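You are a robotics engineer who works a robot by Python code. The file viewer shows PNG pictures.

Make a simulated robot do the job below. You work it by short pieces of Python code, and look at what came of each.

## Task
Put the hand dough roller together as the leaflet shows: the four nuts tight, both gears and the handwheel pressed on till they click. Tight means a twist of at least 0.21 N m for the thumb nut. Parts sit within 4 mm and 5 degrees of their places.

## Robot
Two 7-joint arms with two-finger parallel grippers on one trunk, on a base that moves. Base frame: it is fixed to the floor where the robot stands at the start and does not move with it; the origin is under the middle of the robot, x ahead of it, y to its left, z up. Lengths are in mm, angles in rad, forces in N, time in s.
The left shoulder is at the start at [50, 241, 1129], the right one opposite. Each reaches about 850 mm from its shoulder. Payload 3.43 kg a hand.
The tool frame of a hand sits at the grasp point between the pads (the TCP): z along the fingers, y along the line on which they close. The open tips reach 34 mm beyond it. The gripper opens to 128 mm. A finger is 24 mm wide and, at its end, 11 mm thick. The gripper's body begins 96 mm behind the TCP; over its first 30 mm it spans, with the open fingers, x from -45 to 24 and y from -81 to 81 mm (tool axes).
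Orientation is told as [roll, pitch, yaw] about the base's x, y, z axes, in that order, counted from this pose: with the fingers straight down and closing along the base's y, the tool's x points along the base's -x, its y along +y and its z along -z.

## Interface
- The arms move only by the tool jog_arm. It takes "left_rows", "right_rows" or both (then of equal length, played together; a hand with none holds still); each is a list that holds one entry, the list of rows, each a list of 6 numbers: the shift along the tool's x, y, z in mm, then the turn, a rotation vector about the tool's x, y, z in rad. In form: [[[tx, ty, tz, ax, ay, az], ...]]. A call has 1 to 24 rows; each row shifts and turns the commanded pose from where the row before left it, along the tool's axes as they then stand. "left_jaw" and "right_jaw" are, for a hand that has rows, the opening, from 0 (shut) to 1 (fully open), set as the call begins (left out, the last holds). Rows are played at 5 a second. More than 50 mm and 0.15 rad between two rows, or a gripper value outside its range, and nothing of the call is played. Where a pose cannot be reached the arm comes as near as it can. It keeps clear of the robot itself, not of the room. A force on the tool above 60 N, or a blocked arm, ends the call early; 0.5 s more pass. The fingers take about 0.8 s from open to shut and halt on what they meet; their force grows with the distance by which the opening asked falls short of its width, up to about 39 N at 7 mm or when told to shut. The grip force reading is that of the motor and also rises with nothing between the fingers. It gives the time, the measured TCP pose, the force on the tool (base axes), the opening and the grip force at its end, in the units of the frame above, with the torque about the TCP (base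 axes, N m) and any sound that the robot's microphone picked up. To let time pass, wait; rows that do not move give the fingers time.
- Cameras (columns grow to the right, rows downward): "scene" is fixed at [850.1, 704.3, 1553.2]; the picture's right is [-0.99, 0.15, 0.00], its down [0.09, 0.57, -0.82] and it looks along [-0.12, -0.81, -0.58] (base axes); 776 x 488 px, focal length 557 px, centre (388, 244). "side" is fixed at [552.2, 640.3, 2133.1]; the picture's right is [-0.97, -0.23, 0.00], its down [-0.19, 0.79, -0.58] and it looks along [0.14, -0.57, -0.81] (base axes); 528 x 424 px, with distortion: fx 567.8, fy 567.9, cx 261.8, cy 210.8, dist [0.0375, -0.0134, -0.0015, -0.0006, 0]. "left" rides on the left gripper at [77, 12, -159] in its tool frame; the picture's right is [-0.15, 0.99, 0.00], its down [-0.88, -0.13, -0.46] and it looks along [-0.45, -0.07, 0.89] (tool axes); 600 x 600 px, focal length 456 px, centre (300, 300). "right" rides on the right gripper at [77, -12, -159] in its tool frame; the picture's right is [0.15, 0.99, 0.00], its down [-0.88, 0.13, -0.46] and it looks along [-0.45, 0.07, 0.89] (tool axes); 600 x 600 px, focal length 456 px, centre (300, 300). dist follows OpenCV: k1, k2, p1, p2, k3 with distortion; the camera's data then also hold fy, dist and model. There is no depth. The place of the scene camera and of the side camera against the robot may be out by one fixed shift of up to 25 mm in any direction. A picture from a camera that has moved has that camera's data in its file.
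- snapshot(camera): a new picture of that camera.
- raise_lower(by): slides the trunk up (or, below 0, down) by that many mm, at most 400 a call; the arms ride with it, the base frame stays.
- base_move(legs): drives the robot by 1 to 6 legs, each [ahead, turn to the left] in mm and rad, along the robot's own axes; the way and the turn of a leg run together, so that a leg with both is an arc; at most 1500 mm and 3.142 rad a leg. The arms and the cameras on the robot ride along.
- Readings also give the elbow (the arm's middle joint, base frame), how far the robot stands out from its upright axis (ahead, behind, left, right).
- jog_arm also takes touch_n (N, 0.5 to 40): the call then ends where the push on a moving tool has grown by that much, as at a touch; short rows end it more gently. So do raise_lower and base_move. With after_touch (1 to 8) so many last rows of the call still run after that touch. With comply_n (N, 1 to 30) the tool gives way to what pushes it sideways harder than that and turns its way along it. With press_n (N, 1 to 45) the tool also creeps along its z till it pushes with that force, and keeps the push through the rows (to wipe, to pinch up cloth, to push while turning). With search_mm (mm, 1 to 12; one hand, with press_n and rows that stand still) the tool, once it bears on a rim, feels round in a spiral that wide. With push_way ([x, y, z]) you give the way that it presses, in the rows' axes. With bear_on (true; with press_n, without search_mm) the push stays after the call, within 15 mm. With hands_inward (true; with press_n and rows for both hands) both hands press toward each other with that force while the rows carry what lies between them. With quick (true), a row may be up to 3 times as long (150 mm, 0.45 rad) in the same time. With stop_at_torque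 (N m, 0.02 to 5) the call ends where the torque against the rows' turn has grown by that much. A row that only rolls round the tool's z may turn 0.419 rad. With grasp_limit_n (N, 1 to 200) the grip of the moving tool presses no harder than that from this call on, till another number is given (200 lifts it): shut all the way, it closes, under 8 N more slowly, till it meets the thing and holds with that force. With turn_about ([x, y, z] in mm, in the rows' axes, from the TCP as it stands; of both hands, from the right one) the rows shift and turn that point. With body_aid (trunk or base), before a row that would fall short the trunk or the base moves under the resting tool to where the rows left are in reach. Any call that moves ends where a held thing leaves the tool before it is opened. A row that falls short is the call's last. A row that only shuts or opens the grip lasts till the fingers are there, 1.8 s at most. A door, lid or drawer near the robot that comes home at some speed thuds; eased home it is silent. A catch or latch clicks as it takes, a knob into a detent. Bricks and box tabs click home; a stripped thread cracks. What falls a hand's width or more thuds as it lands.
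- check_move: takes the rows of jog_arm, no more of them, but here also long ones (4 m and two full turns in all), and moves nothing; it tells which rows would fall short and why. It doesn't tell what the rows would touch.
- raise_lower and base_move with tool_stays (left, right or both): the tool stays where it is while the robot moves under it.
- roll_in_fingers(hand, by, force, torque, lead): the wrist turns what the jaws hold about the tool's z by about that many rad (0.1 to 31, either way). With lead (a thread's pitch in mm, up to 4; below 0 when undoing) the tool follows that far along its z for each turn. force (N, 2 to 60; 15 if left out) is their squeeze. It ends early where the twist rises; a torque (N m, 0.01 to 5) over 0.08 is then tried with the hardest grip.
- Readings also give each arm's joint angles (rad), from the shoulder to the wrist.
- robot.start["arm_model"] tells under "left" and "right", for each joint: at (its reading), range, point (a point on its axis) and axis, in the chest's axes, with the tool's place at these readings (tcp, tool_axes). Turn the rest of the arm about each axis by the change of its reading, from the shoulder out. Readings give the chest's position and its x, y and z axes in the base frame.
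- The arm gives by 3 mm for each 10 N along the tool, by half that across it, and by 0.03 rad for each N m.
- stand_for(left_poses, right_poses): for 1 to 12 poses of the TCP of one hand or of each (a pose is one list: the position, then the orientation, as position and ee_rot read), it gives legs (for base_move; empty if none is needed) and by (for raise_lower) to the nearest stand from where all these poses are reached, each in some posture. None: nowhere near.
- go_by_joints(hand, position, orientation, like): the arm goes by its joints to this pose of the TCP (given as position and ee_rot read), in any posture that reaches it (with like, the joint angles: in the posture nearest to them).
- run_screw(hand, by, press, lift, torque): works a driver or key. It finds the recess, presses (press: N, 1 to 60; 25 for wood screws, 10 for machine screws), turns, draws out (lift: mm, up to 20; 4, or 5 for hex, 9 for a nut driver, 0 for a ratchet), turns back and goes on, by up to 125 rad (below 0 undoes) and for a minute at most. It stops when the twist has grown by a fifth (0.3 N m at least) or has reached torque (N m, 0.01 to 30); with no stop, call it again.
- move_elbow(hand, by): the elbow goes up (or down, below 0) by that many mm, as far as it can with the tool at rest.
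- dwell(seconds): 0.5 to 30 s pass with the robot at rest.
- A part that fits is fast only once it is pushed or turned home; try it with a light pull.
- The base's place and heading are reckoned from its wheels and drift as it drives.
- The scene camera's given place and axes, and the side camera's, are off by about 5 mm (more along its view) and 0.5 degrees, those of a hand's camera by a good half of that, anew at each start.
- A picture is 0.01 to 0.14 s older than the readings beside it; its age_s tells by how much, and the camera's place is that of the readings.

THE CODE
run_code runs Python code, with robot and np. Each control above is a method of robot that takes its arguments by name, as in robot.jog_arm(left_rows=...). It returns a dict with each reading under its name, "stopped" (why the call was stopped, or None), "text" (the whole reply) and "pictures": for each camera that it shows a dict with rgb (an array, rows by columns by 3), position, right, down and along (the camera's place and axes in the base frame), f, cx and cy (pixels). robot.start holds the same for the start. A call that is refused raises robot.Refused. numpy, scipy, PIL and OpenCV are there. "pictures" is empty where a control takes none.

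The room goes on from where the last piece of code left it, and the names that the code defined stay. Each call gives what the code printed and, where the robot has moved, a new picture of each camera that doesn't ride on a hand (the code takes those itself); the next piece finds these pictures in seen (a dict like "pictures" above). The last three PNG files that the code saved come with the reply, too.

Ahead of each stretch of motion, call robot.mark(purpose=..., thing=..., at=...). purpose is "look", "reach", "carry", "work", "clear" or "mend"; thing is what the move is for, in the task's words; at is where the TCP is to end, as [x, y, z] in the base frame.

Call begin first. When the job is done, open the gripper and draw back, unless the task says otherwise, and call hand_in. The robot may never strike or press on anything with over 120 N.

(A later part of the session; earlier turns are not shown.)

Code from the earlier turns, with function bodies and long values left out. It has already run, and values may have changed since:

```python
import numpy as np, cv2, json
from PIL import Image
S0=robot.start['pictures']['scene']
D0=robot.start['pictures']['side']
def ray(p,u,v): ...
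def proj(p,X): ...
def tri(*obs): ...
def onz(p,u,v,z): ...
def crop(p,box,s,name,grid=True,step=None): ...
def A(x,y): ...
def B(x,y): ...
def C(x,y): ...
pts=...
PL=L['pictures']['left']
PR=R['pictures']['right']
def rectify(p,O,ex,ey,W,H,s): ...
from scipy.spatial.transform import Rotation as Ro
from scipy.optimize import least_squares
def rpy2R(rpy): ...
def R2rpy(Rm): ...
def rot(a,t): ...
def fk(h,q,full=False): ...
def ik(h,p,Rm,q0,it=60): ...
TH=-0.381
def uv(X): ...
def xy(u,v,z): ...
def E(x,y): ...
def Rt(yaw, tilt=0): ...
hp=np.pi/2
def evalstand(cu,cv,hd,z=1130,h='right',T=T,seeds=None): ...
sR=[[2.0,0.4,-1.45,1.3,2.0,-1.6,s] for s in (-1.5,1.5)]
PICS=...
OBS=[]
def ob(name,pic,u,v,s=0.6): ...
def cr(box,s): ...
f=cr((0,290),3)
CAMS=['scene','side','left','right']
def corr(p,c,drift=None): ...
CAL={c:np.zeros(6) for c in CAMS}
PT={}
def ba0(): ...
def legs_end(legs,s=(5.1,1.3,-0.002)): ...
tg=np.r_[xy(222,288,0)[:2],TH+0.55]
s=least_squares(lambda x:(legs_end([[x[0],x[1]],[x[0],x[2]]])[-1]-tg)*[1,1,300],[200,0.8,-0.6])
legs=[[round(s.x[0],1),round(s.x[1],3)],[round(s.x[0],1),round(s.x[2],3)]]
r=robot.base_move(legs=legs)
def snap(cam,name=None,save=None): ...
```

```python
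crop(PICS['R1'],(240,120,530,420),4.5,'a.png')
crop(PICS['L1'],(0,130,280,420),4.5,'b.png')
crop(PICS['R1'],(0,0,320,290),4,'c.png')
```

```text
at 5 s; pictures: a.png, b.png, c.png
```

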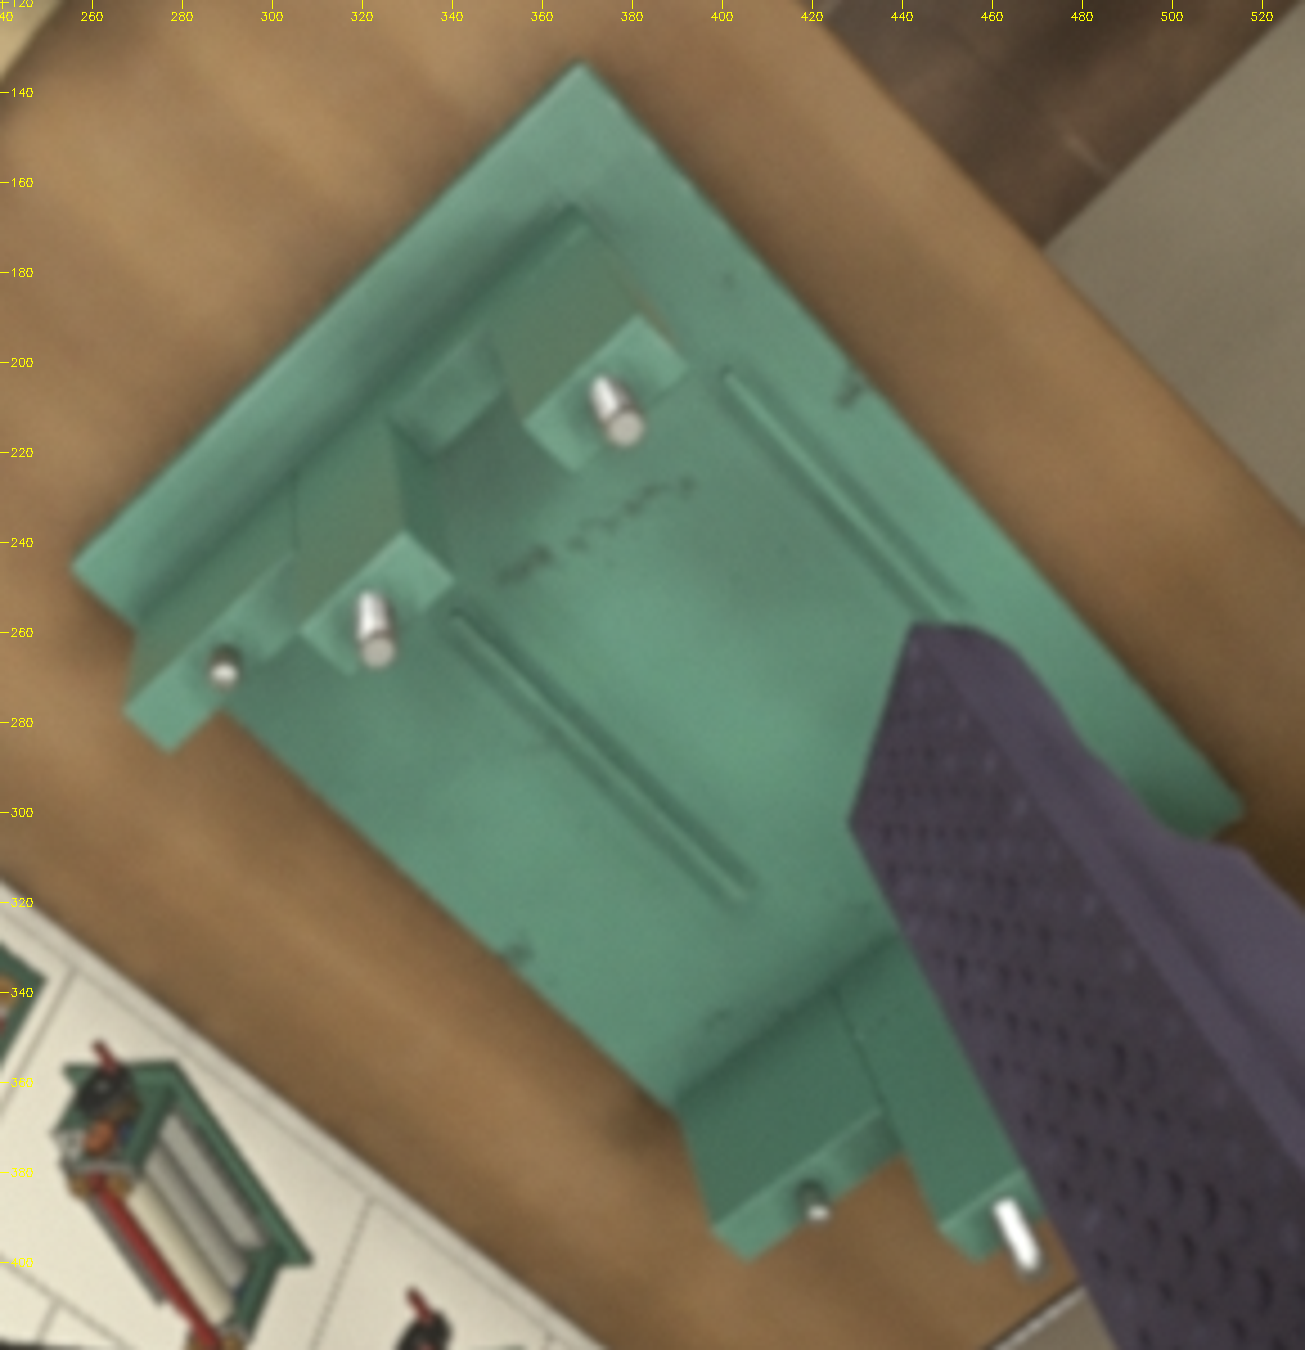

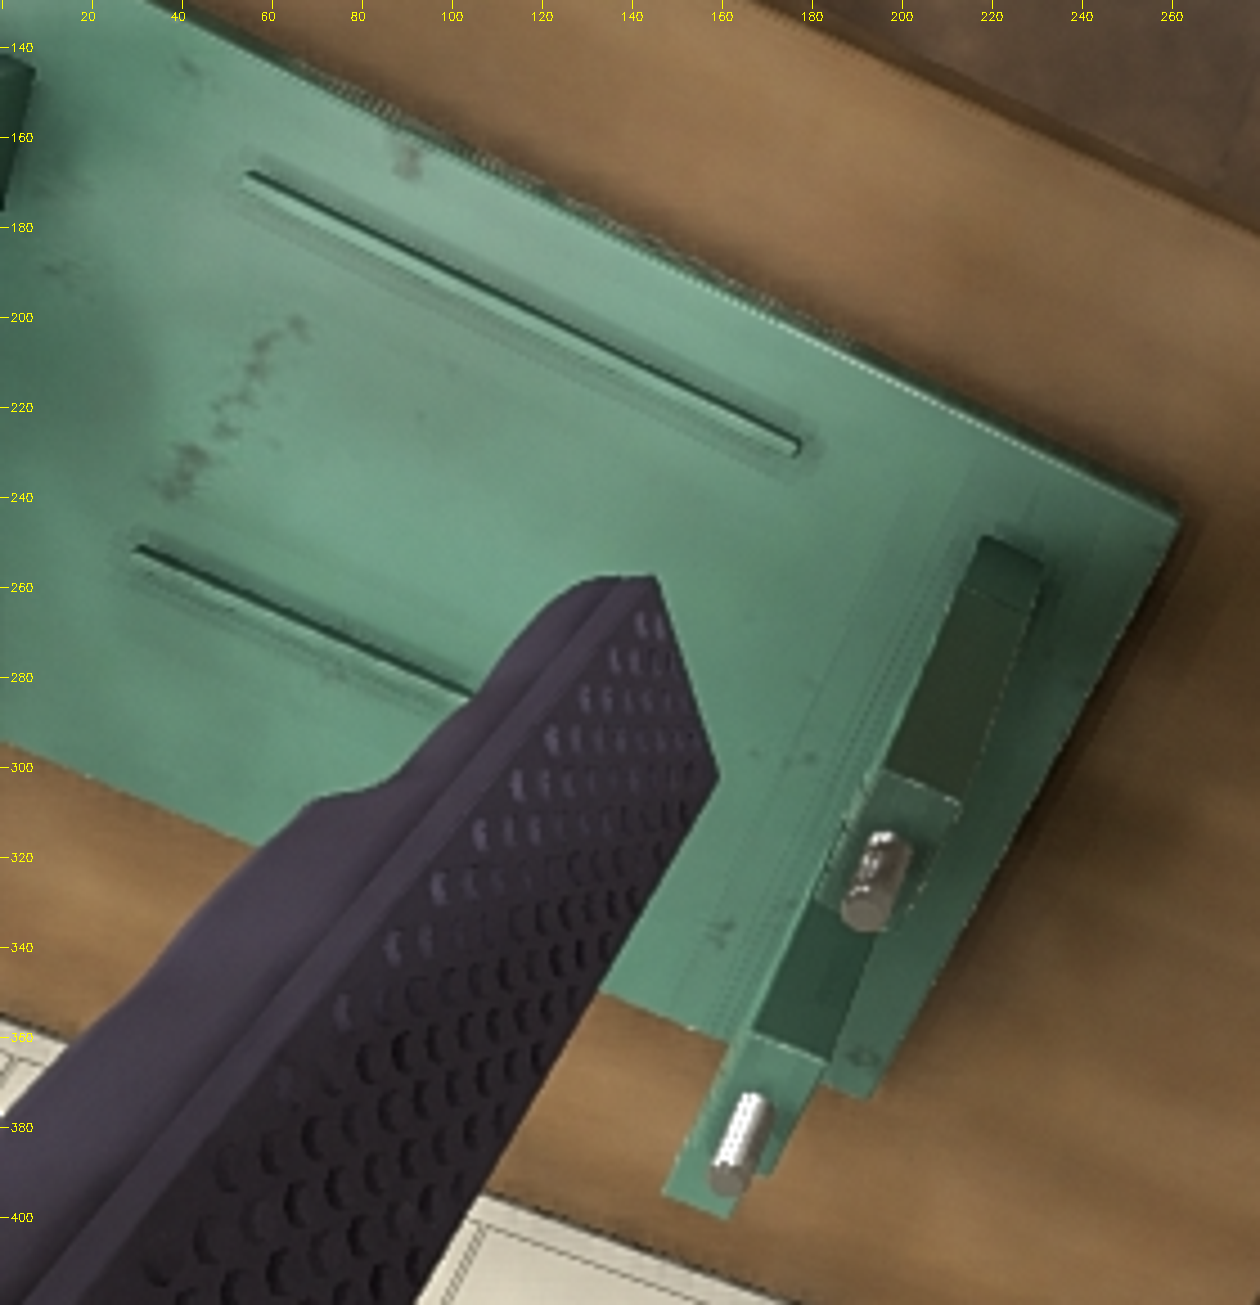

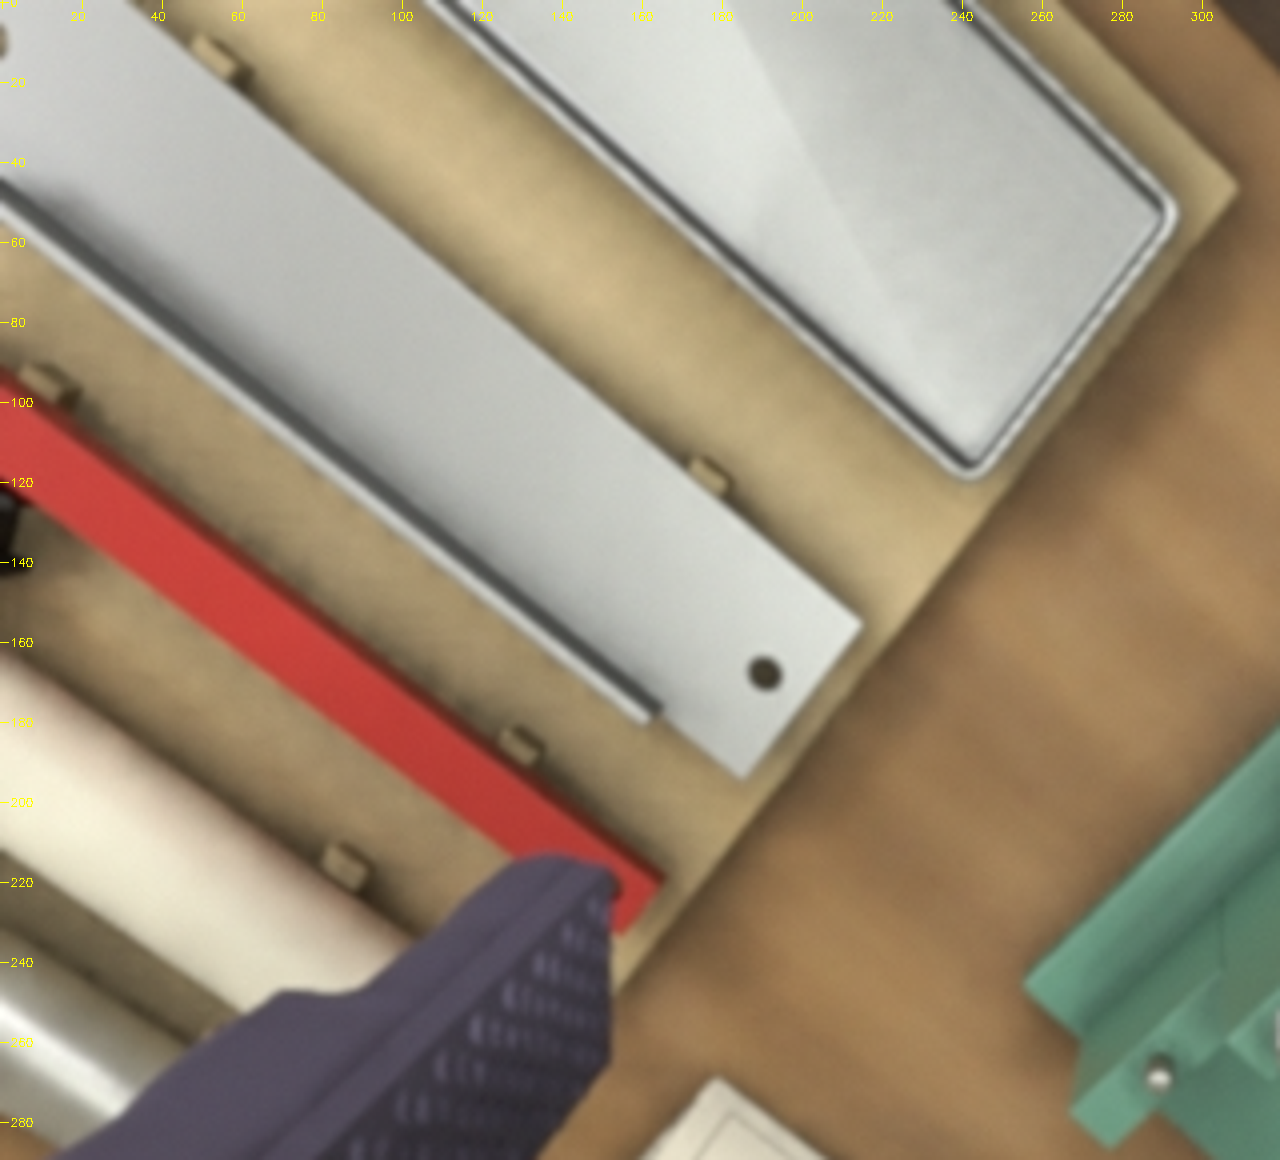

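```python
FP=dict(x=xy(671,453,0)[0],y=xy(671,453,0)[1],psi=TH-0.06,zb=923,bw=110,tw=7,sa=16,pa=48,zp=1040,zs=945,zsh=990,ae=105,st=32,zst=1059,ap=78,zpin=999,af=-66,ab=110,bl=140,ra=46,rb=60,zr=926)
def Fw(a,b,z,F=None):
    F=F or FP;c,s=np.cos(F['psi']),np.sin(F['psi']);return np.array([F['x']+c*a-s*b,F['y']+s*a+c*b,z])
def Fl(X,F=None):
    F=F or FP;c,s=np.cos(F['psi']),np.sin(F['psi']);dx,dy=X[0]-F['x'],X[1]-F['y'];return np.array([c*dx+s*dy,-s*dx+c*dy,X[2]])
ren={'stud1':'=st,-bw,zst','stud2':'=-st,-bw,zst','pin':'=ap,-bw,zpin','sLb':'=st,bw,zst','sLf':'=-st,bw,zst','pL':'=ap,bw,zpin','fc1':'=af,-bl,zb','fc2':'=ab,bl,zb'}
OBS=[(ren.get(o[0],o[0]),)+o[1:] for o in OBS]
def obs(pic,box,s,d,sig=0.6):
    f=cr(box,s)
    for k,p_ in d.items(): ob(k,pic,*f(*p_),sig)
obs('R1',(240,120),4.5,{'=af,-bl,zb':(582,60),'=ab,-bl,zb':(71,568),'=af,bl,zb':(1246,810),'=-st,-bw,zst':(625,428),'=st,-bw,zst':(378,651),'=ap,-bw,zpin':(224,673),'=ap,bw,zpin':(819,1211),'=st,bw,zst':(1030,1268),
'=-pa,-bw-tw,zp':(638,314),'=-pa,-bw+tw,zp':(689,365),'=-sa,-bw-tw,zp':(523,424),'=-sa,-bw+tw,zp':(575,473),'=sa,-bw-tw,zp':(405,532),'=sa,-bw+tw,zp':(456,579),'=pa,-bw-tw,zp':(300,632),
'=ae,-bw-tw,zsh':(123,711),'=ae,-bw+tw,zsh':(168,753),'=ae,bw-tw,zsh':(711,1229),'=ae,bw+tw,zsh':(748,1262),'=pa,bw-tw,zp':(938,1228),'=pa,bw+tw,zp':(977,1263),'=pa,bw-tw,zsh':(880,1110),'=sa,-bw-tw,zs':(388,415),'=sa,-bw+tw,zs':(432,456),'=-ra,-rb,zr':(726,374),'=ra,-rb,zr':(455,617),'=ra,rb,zr':(745,898)})
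obs('L1',(0,130),4.5,{'=af,bl,zb':(1181,520),'=ab,bl,zb':(866,1099),'=-st,bw,zst':(866,911),'=st,bw,zst':(729,1179),'=-pa,bw-tw,zp':(884,770),'=-pa,bw+tw,zp':(962,802),'=sa,bw-tw,zp':(753,1033),'=sa,bw+tw,zp':(826,1062),'=ae,bw-tw,zsh':(661,1192),'=-pa,bw-tw,zb':(983,533),'=-pa,bw+tw,zb':(1044,562),'=-ra,-rb,zr':(244,183),'=-ra,rb,zr':(796,450),'=ra,-rb,zr':(132,558)})
OBS=[o for o in OBS if not(o[1]=='L1' and o[0]=='=ae,bw-tw,zsh')]
obs('L1',(0,130),4.5,{'=pa,bw-tw,zp':(661,1192),'=pa,bw+tw,zp':(728,1220)})
obs('S0',(240,260),6,{'=ae,-bw+tw,zsh':(511,263),'=ae,-bw-tw,zsh':(530,229),'=pa,-bw+tw,zp':(721,154),'=sa,-bw+tw,zp':(842,174),'=-sa,-bw+tw,zp':(963,199),'=-pa,-bw+tw,zp':(1086,221),'=-pa,-bw+tw,zb':(1073,549),'=ae,-bw+tw,zb':(524,430),'=sa,-bw+tw,zs':(843,420),'=-sa,-bw+tw,zs':(961,442),
'=ae,bw+tw,zsh':(113,935),'=ae,bw-tw,zsh':(146,877),'=pa,bw+tw,zp':(351,842),'=sa,bw+tw,zp':(497,875),'=-sa,bw+tw,zp':(651,912),'=-pa,bw+tw,zp':(806,950),'=-pa,bw-tw,zp':(826,891),'=sa,bw+tw,zs':(522,1131),'=-sa,bw+tw,zs':(667,1167),'=-pa,bw+tw,zb':(813,1294),'=ae,bw+tw,zb':(151,1111),'=-ra,rb,zr':(891,1050)})
obs('R1',(0,0),4,{'plate2':(765,674),'boardc2':(1240,187),'leafc':(717,1075)})
DR=np.zeros(3)
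def getp(n,F,P):
    if n[0]=='=': return Fw(*eval(n[1:],{},F),F)
    return P[n]
def CP(k):
    p=PICS[k] if isinstance(k,str) else k
    return corr(p,CAL[p['cam']],DR if (p['ep']==0 or p['cam'] in('scene','side')) else None)
TOOLOBS=[]
def ba(verbose=True):
    global DR
    names=sorted({o[0] for o in OBS if o[0][0]!='='})
    X0=[PT[n] if n in PT else tri(*[(CP(o[1]),o[2],o[3]) for o in OBS if o[0]==n])[0] for n in names]
    fk_=list(FP);nf=len(fk_);codes={o[0]:compile(o[0][1:],'','eval') for o in OBS if o[0][0]=='='}
    bypic={k:[o for o in OBS if o[1]==k] for k in PICS};bypic={k:v for k,v in bypic.items() if v}
    jit=[k for k in bypic if PICS[k]['cam'] in('left','right')]
    def res(x):
        cs={c:x[6*i:6*i+6] for i,c in enumerate(CAMS)};dr=x[24:27];F=dict(zip(fk_,x[27:27+nf]));P=dict(zip(names,x[27+nf:].reshape(-1,3)))
        for n,cd in codes.items(): P[n]=Fw(*eval(cd,{},F),F)
        r=[]
        for k,os_ in bypic.items():
            p=PICS[k];pc=corr(p,cs[p['cam']],dr if(p['ep']==0 or p['cam'] in('scene','side')) else None)
            r.append(((proj(pc,[P[o[0]] for o in os_])-np.array([o[2:4] for o in os_]))/np.array([o[4] for o in os_])[:,None]).ravel())
        for cam,pm,X,u,v,sg in TOOLOBS:
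            r.append((proj(corr(pm,cs[cam]),X)[0]-[u,v])/sg)
        for c in CAMS: r.append(cs[c]/(np.array([15]*3+[0.007]*3) if c in('scene','side') else np.array([2.]*3+[0.004]*3)))
        r.append(dr/[15,15,0.02])
        return np.concatenate(r)
    s=least_squares(res,np.r_[np.concatenate([CAL[c] for c in CAMS]),DR,list(FP.values()),np.ravel(X0)],x_scale='jac',loss='soft_l1',f_scale=1.5)
    for i,c in enumerate(CAMS): CAL[c]=s.x[6*i:6*i+6]
    DR=s.x[24:27];FP.update(zip(fk_,s.x[27:27+nf]))
    for n,X in zip(names,s.x[27+nf:].reshape(-1,3)): PT[n]=X
    if verbose:
        np.set_printoptions(suppress=True)
        for c in CAMS: print(c,CAL[c].round(4))
        print('drift',DR.round(4),'rms',np.sqrt(np.mean(s.fun**2)).round(2));print({k:round(float(v),4 if k=='psi' else 1) for k,v in FP.items()})
        allo=[o for v in bypic.values() for o in v]
        for o,e in zip(allo,s.fun[:2*len(allo)].reshape(-1,2)):
            if np.linalg.norm(e)>2.2: print('  out',o[:2],e.round(1))
ba()
for k in ['boardc1','boardc2','boardc3','plate1','plate2','red1','red2','nut4']: print(k,uv(PT[k]).round(1))
for cam,k,rr in (('right','R0',robot.start),('left','L0',robot.start)):
    Rm=rpy2R(rr[cam+'_ee_rot']);p0=np.array(rr[cam+'_position'])
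    pc=corr(PICS[k],CAL[cam])
    print(cam,[proj(pc,p0+Rm@np.array([a,b,34]))[0].round(1).tolist() for a in(12,-12) for b in (-64,64)])
```

```text
scene [  1.8865 -11.6458   0.4579  -0.0013  -0.0009  -0.0004]
side [ 6.0111 -3.367   2.76   -0.001   0.0041 -0.0025]
left [ 0.5828 -0.8011  0.2915 -0.0035  0.0059 -0.0015]
right [-0.5323  0.6977 -0.1982 -0.0004 -0.0097  0.0025]
drift [-1.6212  1.8289  0.0055] rms 1.69
{'x': 792.6, 'y': 176.3, 'psi': -0.4366, 'zb': 921.2, 'bw': 110.3, 'tw': 7.4, 'sa': 15.9, 'pa': 47.0, 'zp': 1034.5, 'zs': 951.8, 'zsh': 982.9, 'ae': 105.9, 'st': 32.1, 'zst': 1055.5, 'ap': 77.8, 'zpin': 994.7, 'af': -70.3, 'ab': 108.7, 'bl': 139.9, 'ra': 46.3, 'rb': 59.5, 'zr': 926.0}
  out ('boardc2', 'R0') [ 0.  -3.2]
  out ('=pa,bw-tw,zp', 'L1') [ 11.1 -15.5]
  out ('=pa,bw+tw,zp', 'L1') [ 13.1 -15. ]
boardc1 [ 579.1 -257.1  915.1]
boardc2 [574.5 221.5 914.5]
boardc3 [1017.3 -252.9  914. ]
plate1 [746.4 -16.9 932.6]
plate2 [745.3 203.1 930.6]
red1 [821.7 -16.4 939.6]
red2 [820.4 203.8 939.6]
nut4 [634.7 -12.1 929.9]
right [[159.5, 209.7], [445.4, 249.3], [159.5, 260.4], [431.0, 296.3]]
left [[149.8, 256.0], [435.7, 216.2], [164.6, 302.5], [436.0, 266.6]]
at 5 s; pictures: none, as the robot has not moved
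```

```python
OBS=[o for o in OBS if not(o[1]=='L1' and o[0] in('=pa,bw-tw,zp','=pa,bw+tw,zp'))]
obs('L1',(0,130),4.5,{'=ae,bw-tw,zsh':(661,1192),'=ae,bw+tw,zsh':(728,1220)})
def multi(items,name,s=8,w=70,h=80):
    ims=[]
    for p,(x,y) in items:
        crop(p,(x,y,x+w,y+h),s,'t.png');ims.append(np.array(Image.open('t.png')))
    Image.fromarray(np.concatenate(ims,1)).save(name)
import os
multi([(PICS['R1'],(110,200)),(PICS['R1'],(410,240))],'a.png',s=9)
multi([(PICS['L1'],(110,240)),(PICS['L1'],(410,200))],'b.png',s=9)
os.remove('t.png')
```

```text
at 5 s; pictures: a.png, b.png
```

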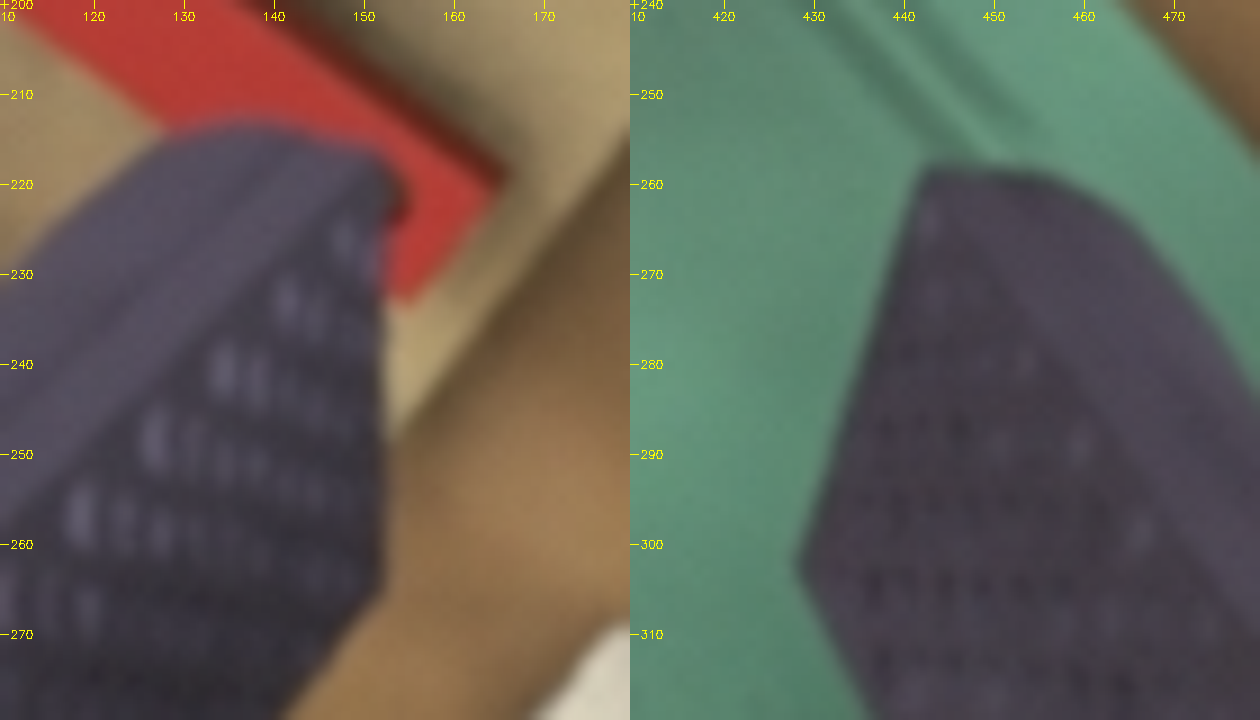

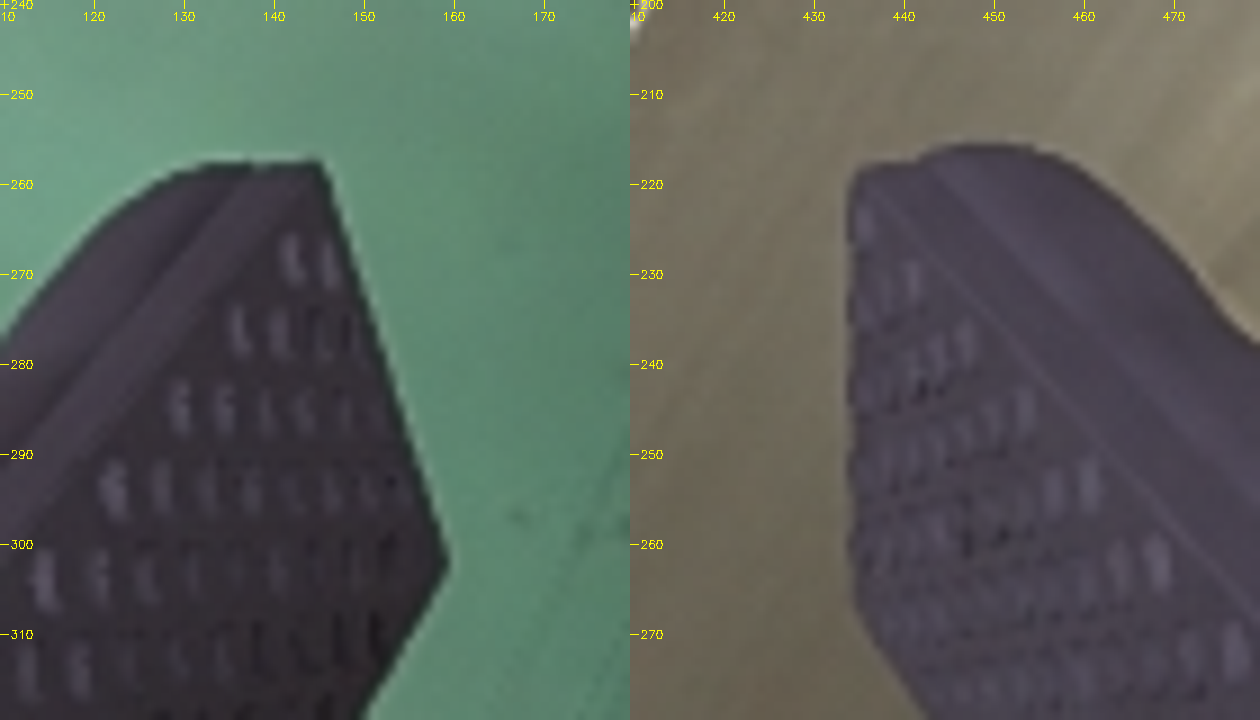

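```python
MOUNT={}
for cam,k,rr in (('right','R0',robot.start),('left','L0',robot.start),('right','R1',r),('left','L1',r)):
    Rm=rpy2R(rr[cam+'_ee_rot']);p0=np.array(rr[cam+'_position']);p=PICS[k]
    m=dict(position=Rm.T@(p['position']-p0),right=Rm.T@p['right'],down=Rm.T@p['down'],along=Rm.T@p['along'],f=p['f'],cx=300.,cy=300.)
    print(cam,m['position'].round(2),m['right'].round(4),m['down'].round(4),m['along'].round(4));MOUNT.setdefault(cam,[]).append(m)
for cam in MOUNT:
    ms=MOUNT[cam];Rm=Ro.from_matrix([np.array([m['right'],m['down'],m['along']]).T for m in ms]).mean().as_matrix()
    MOUNT[cam]=dict(position=np.mean([m['position'] for m in ms],0),right=Rm[:,0],down=Rm[:,1],along=Rm[:,2],f=456.4,cx=300.,cy=300.)
TOOLOBS[:]=[]
for cam,ps in (('right',[(152.2,216.5),(152.3,265.3),(442,257.7),(427.8,302.3)]),('left',[(145.2,257.5),(159.5,302.2),(434,218.3),(434,267.3)])):
    for X,p_ in zip([(11.5,-64.5,34),(-11.5,-64.5,34),(11.5,64.5,34),(-11.5,64.5,34)],ps): TOOLOBS.append((cam,MOUNT[cam],np.array(X),*p_,1.0))
ba()
for cam,pm,X,u,v,sg in TOOLOBS: print(cam,(proj(corr(pm,CAL[cam]),X)[0]-[u,v]).round(1))
for k in ['boardc1','boardc2','boardc3','plate1','plate2','red1','red2','nut4']: print(k,uv(PT[k]).round(1))
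# tray corners (rim top)
pc=CP('R1');f=cr((0,0),4)
for z in (927,): print([uv(onz(pc,*f(*p_),z)).round(1) for p_ in [(1186,213),(968,487)]])
pc=CP('R0');f=cr((60,170),3.3)
print([uv(onz(pc,*f(*p_),927)).round(1) for p_ in [(845,459),(740,620),(1140,812),(1256,678)]])
print(uv(tri((CP('R1'),*cr((0,0),4)(1186,213)),(CP('L0'),*cr((0,290),3)(668,204)),(CP('D0'),*B(706,955)[1:]))[0]))
```

```text
right [  76.72   -9.81 -159.57] [ 0.1476  0.9891 -0.0014] [-0.8797  0.1306 -0.4574] [-0.4521  0.0687  0.8893]
left [  78.39   12.5  -158.96] [-0.1468  0.9891 -0.0005] [-0.8796 -0.1308 -0.4574] [-0.4524 -0.0667  0.8893]
right [  78.05  -10.48 -159.23] [ 0.1459  0.9893 -0.0006] [-0.8812  0.1297 -0.4546] [-0.4495  0.0669  0.8908]
left [  75.81   11.43 -160.19] [-0.1455  0.9893  0.001 ] [-0.8805 -0.1291 -0.456 ] [-0.451  -0.0673  0.8899]
scene [ 4.9111 -7.8629  0.7827  0.0004 -0.0015  0.    ]
side [ 7.8516 -0.1264  3.4553 -0.0009  0.0037 -0.0032]
left [ 2.4515 -2.3889  0.6841 -0.0023  0.0063 -0.0019]
right [ 1.9821 -1.6497  1.2014 -0.0024 -0.0087  0.0008]
drift [-1.1929  1.1484  0.0061] rms 0.58
{'x': 790.6, 'y': 178.5, 'psi': -0.4352, 'zb': 920.3, 'bw': 110.3, 'tw': 7.4, 'sa': 16.0, 'pa': 46.6, 'zp': 1033.0, 'zs': 950.9, 'zsh': 982.2, 'ae': 105.8, 'st': 32.0, 'zst': 1054.5, 'ap': 77.6, 'zpin': 993.7, 'af': -70.1, 'ab': 108.6, 'bl': 139.7, 'ra': 46.1, 'rb': 59.5, 'zr': 925.3}
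  out ('boardc2', 'R0') [-0.2 -3.1]
  out ('=pa,bw-tw,zsh', 'R1') [ 1.8 -1.6]
right [0.  0.3]
right [0.2 0.1]
right [-0.1 -0.7]
right [ 0.3 -0.4]
left [0.2 0.5]
left [0.2 0.5]
left [-0.3 -0. ]
left [ 0.1 -0.6]
boardc1 [ 577.5 -254.2  915.3]
boardc2 [572.5 223.2 913.8]
boardc3 [1014.2 -248.6  915.1]
plate1 [744.1 -14.5 932.4]
plate2 [742.8 205.1 930.1]
red1 [819.2 -13.7 939.6]
red2 [817.7 205.8 939.1]
nut4 [632.7 -10.  929.4]
[array([585.8, 217. , 927. ]), array([669.9, 216.4, 927. ])]
[array([587.7,  22.6, 927. ]), array([672.3,  24.4, 927. ]), array([671.6, 222.5, 927. ]), array([589.6, 221. , 927. ])]
[585.51974734 217.49455649 927.3870628 ]
at 5 s; pictures: none, as the robot has not moved
```

```python
for cam,sg in (('right',-1),('left',1)): MOUNT[cam]['position']=np.array([77.2,sg*11.5,-159.4])
ba(False)
TR=tri((CP('S0'),190.5,152),(CP('D0'),*C(516,62)[1:]))[0];BR=PT['leafc'];BL=onz(CP('D0'),*C(256,964)[1:],BR[2])
ex=BR-BL;W=np.linalg.norm(ex);ex/=W;ey=BR-TR;ey-=ex*(ey@ex);H=np.linalg.norm(ey);ey/=H;TL=BR-ex*W-ey*H
print(uv(TL),uv(TR),uv(BL),uv(BR))
LEAF=(TL,ex,ey,W,H)
Image.fromarray(rectify(CP('R1'),TL+ex*150+ey*110,ex,ey,275,190,5)).save('a.png')
a=rectify(CP('S0'),TL+ex*150+ey*110,ex,ey,275,190,5);Image.fromarray(a).save('b.png')
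```

```text
[1014.80397944  681.22080894 1172.96405454] [1005.75764318  263.64585017 1172.96405454] [866.13890327 684.44148643 913.1576814 ] [857.05882537 265.30902823 913.1576814 ]
at 5 s; pictures: a.png, b.png
```

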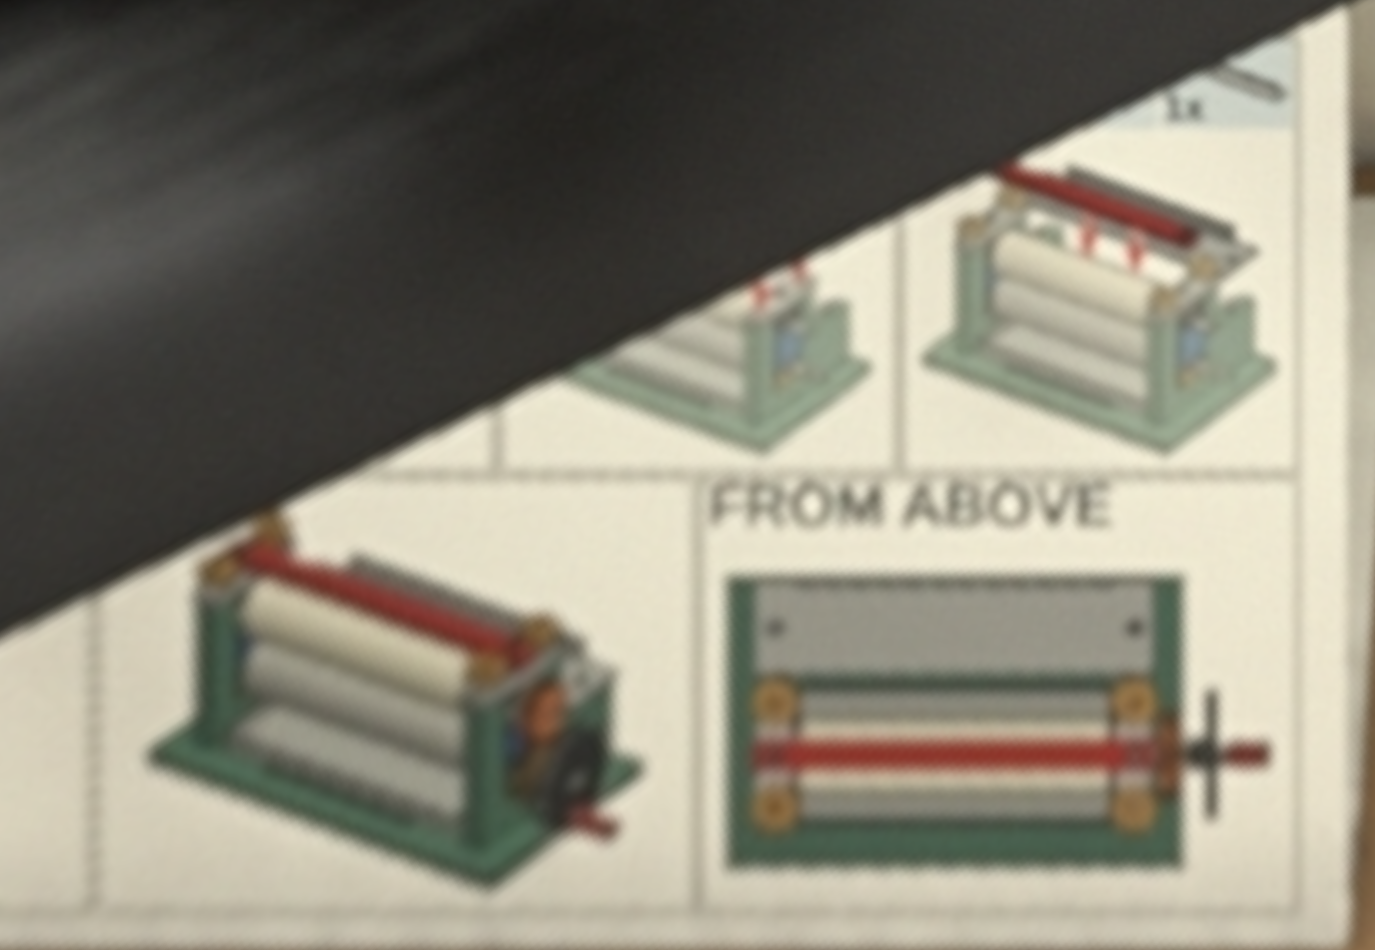

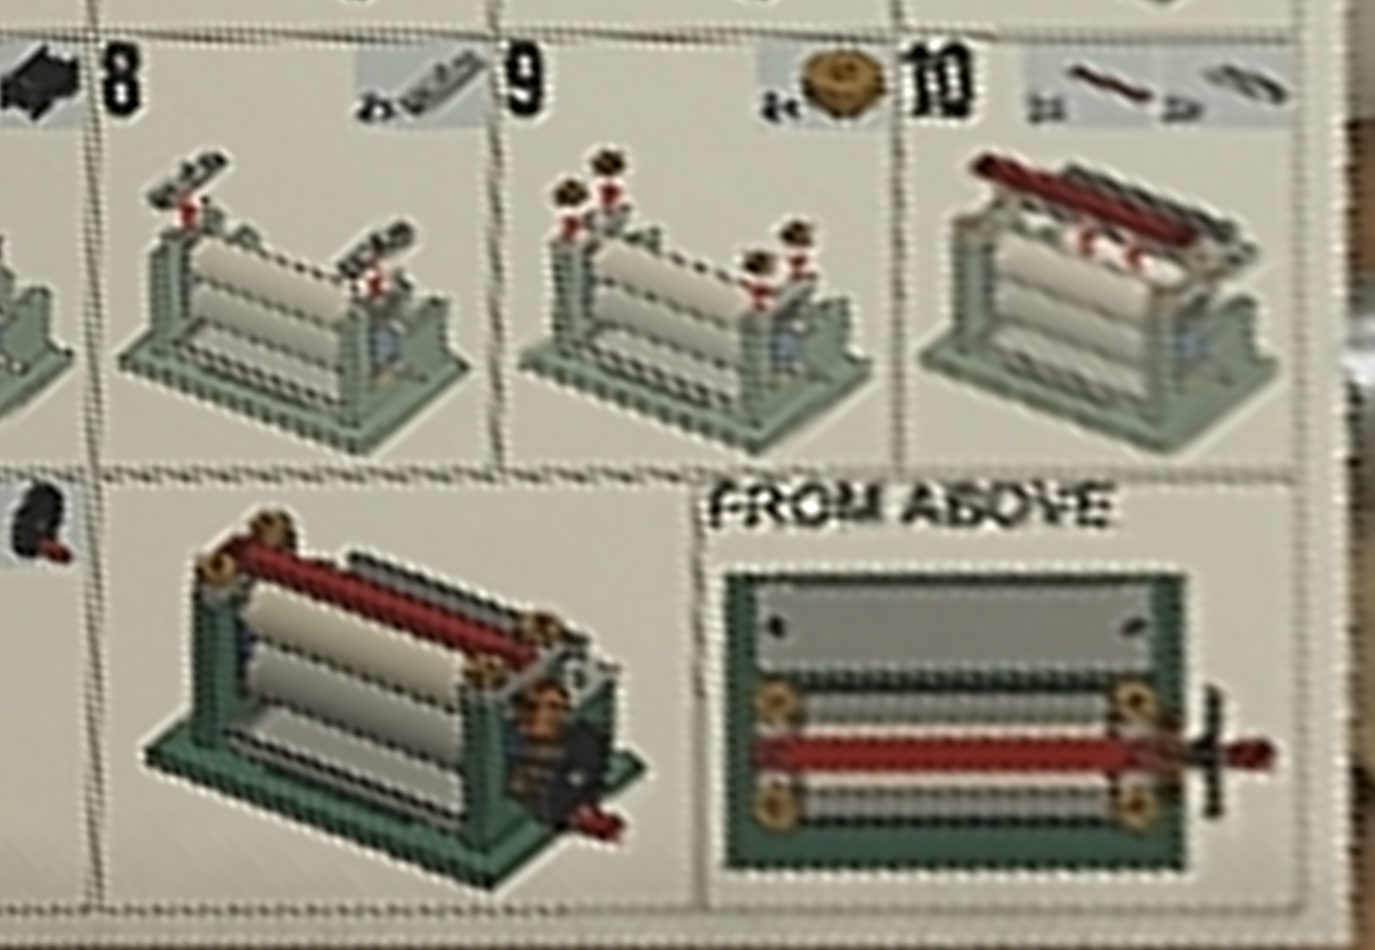

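```python
from scipy.spatial.transform import Slerp
np.set_printoptions(suppress=True,linewidth=150)
LAST=r
def pose_from_pic(p,cam):
    m=MOUNT[cam];Rc=np.array([p['right'],p['down'],p['along']]).T;Rm=Rc@np.array([m['right'],m['down'],m['along']])
    Rm=Ro.from_matrix(Rm).as_matrix()
    return np.array(p['position'])-Rm@m['position'],Rm
def meas(h):
    return pose_from_pic(robot.snapshot(camera=h)['pictures'][h],h)
def fkw(h,rr):
    p,Rm=fk(h,np.array(rr[h+'_joint angles']));Rb=Ro.from_matrix(np.array(rr['chest axes']).T).as_matrix()
    return np.array(rr['chest position'])+Rb@p,Rb@Rm
CMD={h:meas(h) for h in('left','right')}
def densify(wps,blend):
    P=[np.array(w[0],float) for w in wps];Rs=Ro.from_matrix([w[1] for w in wps]);n=len(P)
    sl=Slerp(np.arange(n),Rs);Ls=[np.linalg.norm(P[i+1]-P[i]) for i in range(n-1)]
    bl=blend if hasattr(blend,'__len__') else [blend]*(n-2)
    pts_=[(P[0],0.)]
    def lin(a,b):
        for t in np.linspace(0,1,30)[1:]: pts_.append((a[0]+(b[0]-a[0])*t,a[1]+(b[1]-a[1])*t))
    for i in range(1,n-1):
        f0=min(bl[i-1]/max(Ls[i-1],1e-6),0.5 if i>1 else 0.9);f1=min(bl[i-1]/max(Ls[i],1e-6),0.5 if i<n-2 else 0.9)
        a=(P[i]+(P[i-1]-P[i])*f0,i-f0);c=(P[i]+(P[i+1]-P[i])*f1,i+f1);lin(pts_[-1],a)
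        for t in np.linspace(0,1,30)[1:]: pts_.append(((1-t)**2*a[0]+2*t*(1-t)*P[i]+t*t*c[0],(1-t)**2*a[1]+2*t*(1-t)*i+t*t*c[1]))
    lin(pts_[-1],(P[-1],n-1.))
    return np.array([p for p,_ in pts_]),np.clip([t for _,t in pts_],0,n-1),sl
def plan(start,wps,v=46,w=0.14,blend=60,n=None):
    Ps,ts,sl=densify([start]+list(wps),blend);Rs=sl(ts)
    ds=np.maximum(np.linalg.norm(np.diff(Ps,axis=0),axis=1)/v,(Rs[:-1].inv()*Rs[1:]).magnitude()/w)+1e-9
    s=np.r_[0,np.cumsum(ds)];S=s[-1]
    def prof(N): return np.array([min(1,(i+1)/2.5,(N-i)/3.) for i in range(N)])
    N=1
    while prof(N).sum()<S: N+=1
    N=n or N
    pr=prof(N);ss=np.cumsum(pr)/pr.sum()*S
    poses=[(np.array([np.interp(x,s,Ps[:,k]) for k in range(3)]),sl(np.clip(np.interp(x,s,ts),0,ts[-1])).as_matrix()) for x in ss]
    return poses
def torows(start,poses):
    rows=[];p,Rm=start
    for p2,R2 in poses:
        rows.append([float(x) for x in np.r_[Rm.T@(p2-p),Ro.from_matrix(Rm.T@R2).as_rotvec()]]);p,Rm=p2,R2
    return rows
def brief(rr,h='right'):
    extra=[l for l in rr['text'].split('\n') if not l.startswith(('clock','left_','right_','trunk','robot x','stands out','chest'))]
    print(f"t{rr['clock']} {h} F{np.round(rr[h+'_contact_force'],1)} M{rr[h+'_moment']} w{rr[h+'_width']} g{rr[h+'_grip_force']} q{np.round(rr[h+'_joint angles'],2)} chest z{rr['chest position'][2]} stop={rr['stopped']}",extra)
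def where(h='right'):
    p,Rm=meas(h);e=Ro.from_matrix(Rm@CMD[h][1].T).as_rotvec()
    print(f"   at uv{uv(p).round(1)} frame{Fl(p).round(1)} meas-cmd{(p-CMD[h][0]).round(1)} rot{e.round(4)}");return p,Rm
def move(wps,h='right',jaw=None,v=46,w=0.14,blend=60,n=None,check=True,**kw):
    global LAST
    poses=plan(CMD[h],wps,v,w,blend,n)
    k=int(np.ceil(len(poses)/24));m=int(np.ceil(len(poses)/k))
    for i in range(0,len(poses),m):
        part=poses[i:i+m];rows=torows(CMD[h],part);a={h+'_rows':[rows]}
        if check:
            c=robot.check_move(**a)
            if 'short' in c['text'] and 'no row' not in c['text'].lower(): print('CHECK',c['text']);raise RuntimeError('short')
        if jaw is not None: a[h+'_jaw']=float(min(1,jaw/128))
        LAST=robot.jog_arm(**a,**kw);brief(LAST,h)
        if LAST['stopped']:
            CMD[h]=meas(h);break
        CMD[h]=part[-1]
    return where(h)
def mark(pu,th,at): robot.mark(purpose=pu,thing=th,at=[round(float(x),1) for x in at])
Rb=np.array(r['chest axes']).T;cpos=np.array(r['chest position'])
pl=cpos+Rb@np.array([350,270,62]);Rl=Ro.from_euler('z',0.3).as_matrix()@CMD['left'][1]
print(uv(pl))
print(robot.check_move(left_rows=[torows(CMD['left'],plan(CMD['left'],[(pl,Rl)]))]))
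ph=xy(628.5,120,1040);Rh=Rt(hp)
q,e,er,mg=ik('right',Rb.T@(ph-cpos),Rb.T@Rh,[1.7,1.6,-1.6,2.3,1.7,-1.6,-0.3]);print(q.round(2),e,mg,R2rpy(Rh))
for h in('left','right'): print(meas(h)[0].round(1),fkw(h,r)[0].round(1),r[h+'_position'])
```

```text
[ 348.92789853  702.11462979 1191.127     ]
{'stopped': None, 'text': 'every row is in reach', 'every row is in reach': '', 'pictures': {}}
[ 1.83  1.58 -1.22  2.3   2.01 -2.01 -0.17] 1.9317890833799598 0.0 [0.         0.         1.18979633]
[ 703.9  362.3 1191.6] [ 702.5  361.6 1192.5] [702.6, 362.2, 1190.9]
[ 706.1   19.5 1272.9] [ 706.3   18.6 1274.1] [707.3, 18.9, 1273.2]
at 5 s; pictures: scene, side
```

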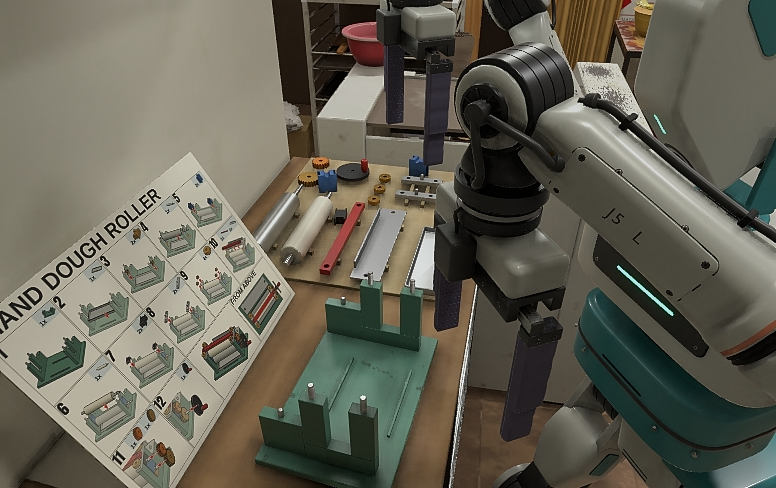

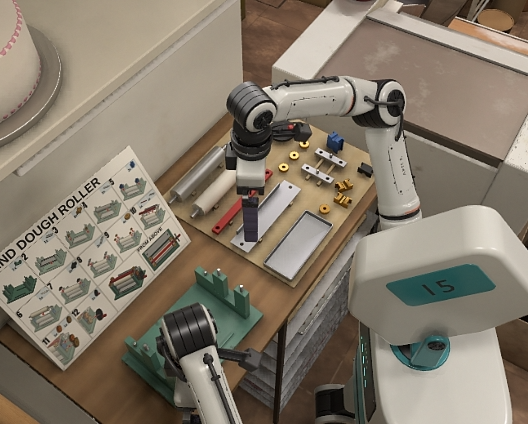

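```python
T2={'trayHi':((628,120,1060),hp,0),'tray':((628,120,954),hp,0),'carry':((650,300,1115),hp,0),'midHi':((670,456,1115),hp,0),'mid':((670,456,960),hp,0),'brass':((606,-60,950),0,0),'brassHi':((606,-60,1040),0,0),'black1':((605,-195,950),0,0),'blue2':((685,-218,970),0.5,0),'blue1':((925,-90,970),0,0),'blue1Hi':((925,-90,1050),0,0),
'steel':((968,85,960),hp,0),'steelHi':((968,85,1030),hp,0),'white':((895,85,960),hp,0),'gearO':((975,-212,945),-0.5,0.4),'Lwall':((676,566,990),0,0),'LwallHi':((676,566,1110),0,0),'Lnut':((708,564,1090),0,0),'RwallHi':((664,346,1110),0,0),'gearOn':((660,290,985),hp,1.05)}
for z in (1129,1189):
    print(z);evalstand(207,282,0.589,z=z,T=T2,seeds=sR[:1]+[[1.8,1.4,-1.6,2,1.7,-1.6,0]])
```

```text
1129
   trayHi e13 r0.05 m0.00 d297 elb[73, -550, 18] [2.2, 1.5, -1.5, 2.3, 2.1, -2.0, -0.1]
   tray e0 r0.00 m0.09 d253 elb[28, -551, 5] [1.6, 1.7, -1.3, 2.4, 1.8, -1.7, -0.3]
   carry e0 r0.00 m0.22 d397 elb[206, -466, 147] [2.4, 0.9, -1.8, 1.9, 2.2, -1.8, 0.0]
   midHi e0 r0.00 m0.28 d502 elb[294, -340, 165] [2.2, 0.4, -1.8, 1.3, 2.1, -1.7, -0.0]
   mid e0 r0.00 m0.49 d455 elb[323, -368, 78] [1.9, 0.5, -1.8, 1.6, 1.8, -1.5, 0.1]
   brass e0 r0.00 m0.18 d286 elb[-156, -467, 53] [1.3, 2.4, -1.3, 2.3, 1.8, -1.6, 0.5]
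   brassHi e0 r0.00 m0.16 d317 elb[-150, -461, 91] [1.2, 2.4, -0.9, 2.2, 2.0, -1.7, 0.5]
   black1 e0 r0.00 m0.07 d381 elb[-180, -444, 50] [1.4, 2.5, -1.4, 1.9, 1.7, -1.6, 0.0]
   blue2 e0 r0.00 m0.32 d452 elb[-116, -494, 71] [1.2, 2.3, -1.3, 1.6, 1.8, -1.6, -0.5]
   blue1 e0 r0.00 m0.27 d583 elb[150, -534, 29] [1.9, 1.3, -1.7, 0.7, 1.5, -1.7, 0.0]
   blue1Hi e0 r0.00 m0.13 d599 elb[176, -516, 69] [2.1, 1.2, -1.8, 0.5, 1.5, -1.9, -0.1]
   steel e0 r0.00 m0.34 d590 elb[243, -482, 36] [1.8, 0.9, -1.7, 0.7, 1.6, -1.7, -1.3]
   steelHi e0 r0.00 m0.21 d602 elb[259, -460, 70] [1.9, 0.8, -1.8, 0.5, 1.6, -1.8, -1.4]
   white e0 r0.00 m0.32 d517 elb[165, -528, 30] [1.9, 1.2, -1.7, 1.3, 1.6, -1.7, -1.0]
   gearO e0 r0.00 m0.71 d583 elb[108, -546, 9] [1.7, 1.4, -1.6, 0.7, 1.4, -1.3, 0.4]
   Lwall e0 r0.00 m0.41 d552 elb[349, -250, 83] [1.9, 0.1, -1.7, 1.0, 1.9, -1.6, 1.5]
   LwallHi e0 r0.00 m0.20 d585 elb[326, -212, 139] [2.0, -0.0, -1.8, 0.7, 2.0, -1.8, 1.4]
   Lnut e0 r0.00 m0.21 d593 elb[334, -210, 122] [2.0, -0.0, -1.7, 0.6, 2.0, -1.8, 1.3]
   RwallHi e0 r0.00 m0.27 d427 elb[236, -434, 157] [2.3, 0.7, -1.8, 1.7, 2.1, -1.7, 1.6]
   gearOn e0 r0.00 m0.19 d280 elb[-1, -547, -1] [1.6, 1.8, -1.7, 2.3, 2.2, -0.6, -0.9]
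1189
   trayHi e0 r0.00 m0.11 d268 elb[44, -552, 6] [1.7, 1.6, -1.2, 2.4, 1.9, -1.9, -0.2]
   tray e0 r0.00 m0.07 d246 elb[21, -550, 5] [1.5, 1.7, -1.5, 2.4, 1.6, -1.6, -0.3]
   carry e0 r0.00 m0.31 d366 elb[214, -478, 116] [2.2, 0.9, -1.8, 2.0, 2.0, -1.7, 0.1]
   midHi e0 r0.00 m0.37 d479 elb[306, -355, 133] [2.1, 0.4, -1.8, 1.5, 2.0, -1.6, 0.0]
   mid e0 r0.00 m0.55 d451 elb[330, -370, 39] [1.7, 0.5, -1.8, 1.6, 1.7, -1.5, 0.1]
   brass e0 r0.00 m0.19 d280 elb[-152, -472, 51] [1.3, 2.4, -1.5, 2.3, 1.6, -1.4, 0.5]
   brassHi e0 r0.00 m0.17 d294 elb[-155, -465, 65] [1.3, 2.4, -1.1, 2.3, 1.9, -1.6, 0.5]
   black1 e0 r0.00 m0.09 d377 elb[-178, -448, 40] [1.4, 2.5, -1.6, 1.9, 1.7, -1.4, 0.0]
   blue2 e0 r0.00 m0.34 d446 elb[-119, -499, 36] [1.4, 2.2, -1.5, 1.6, 1.7, -1.5, -0.5]
   blue1 e0 r0.00 m0.41 d578 elb[143, -537, 9] [1.7, 1.3, -1.7, 0.8, 1.6, -1.6, 0.1]
   blue1Hi e0 r0.00 m0.23 d586 elb[155, -531, 38] [1.9, 1.3, -1.7, 0.7, 1.5, -1.8, 0.0]
   steel e0 r0.00 m0.44 d586 elb[240, -487, 8] [1.6, 1.0, -1.7, 0.7, 1.6, -1.6, -1.3]
   steelHi e0 r0.00 m0.32 d591 elb[245, -480, 41] [1.8, 0.9, -1.7, 0.6, 1.6, -1.7, -1.3]
   white e0 r0.00 m0.44 d513 elb[162, -531, 9] [1.7, 1.3, -1.7, 1.3, 1.6, -1.6, -1.0]
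   gearO e0 r0.00 m0.71 d583 elb[107, -546, -4] [1.5, 1.4, -1.7, 0.7, 1.5, -1.1, 0.4]
   Lwall e0 r0.00 m0.49 d544 elb[356, -256, 48] [1.7, 0.1, -1.7, 1.1, 1.8, -1.5, 1.5]
   LwallHi e0 r0.00 m0.32 d565 elb[339, -236, 114] [2.0, 0.0, -1.7, 0.9, 2.0, -1.7, 1.4]
   Lnut e0 r0.00 m0.32 d576 elb[345, -236, 97] [1.9, 0.0, -1.7, 0.8, 1.9, -1.7, 1.4]
   RwallHi e0 r0.00 m0.36 d400 elb[246, -447, 126] [2.2, 0.8, -1.8, 1.8, 2.0, -1.6, 1.6]
   gearOn e0 r0.00 m0.23 d292 elb[13, -550, 1] [1.4, 1.8, -1.8, 2.3, 2.3, -0.5, -1.1]
at 5 s; pictures: none, as the robot has not moved
```

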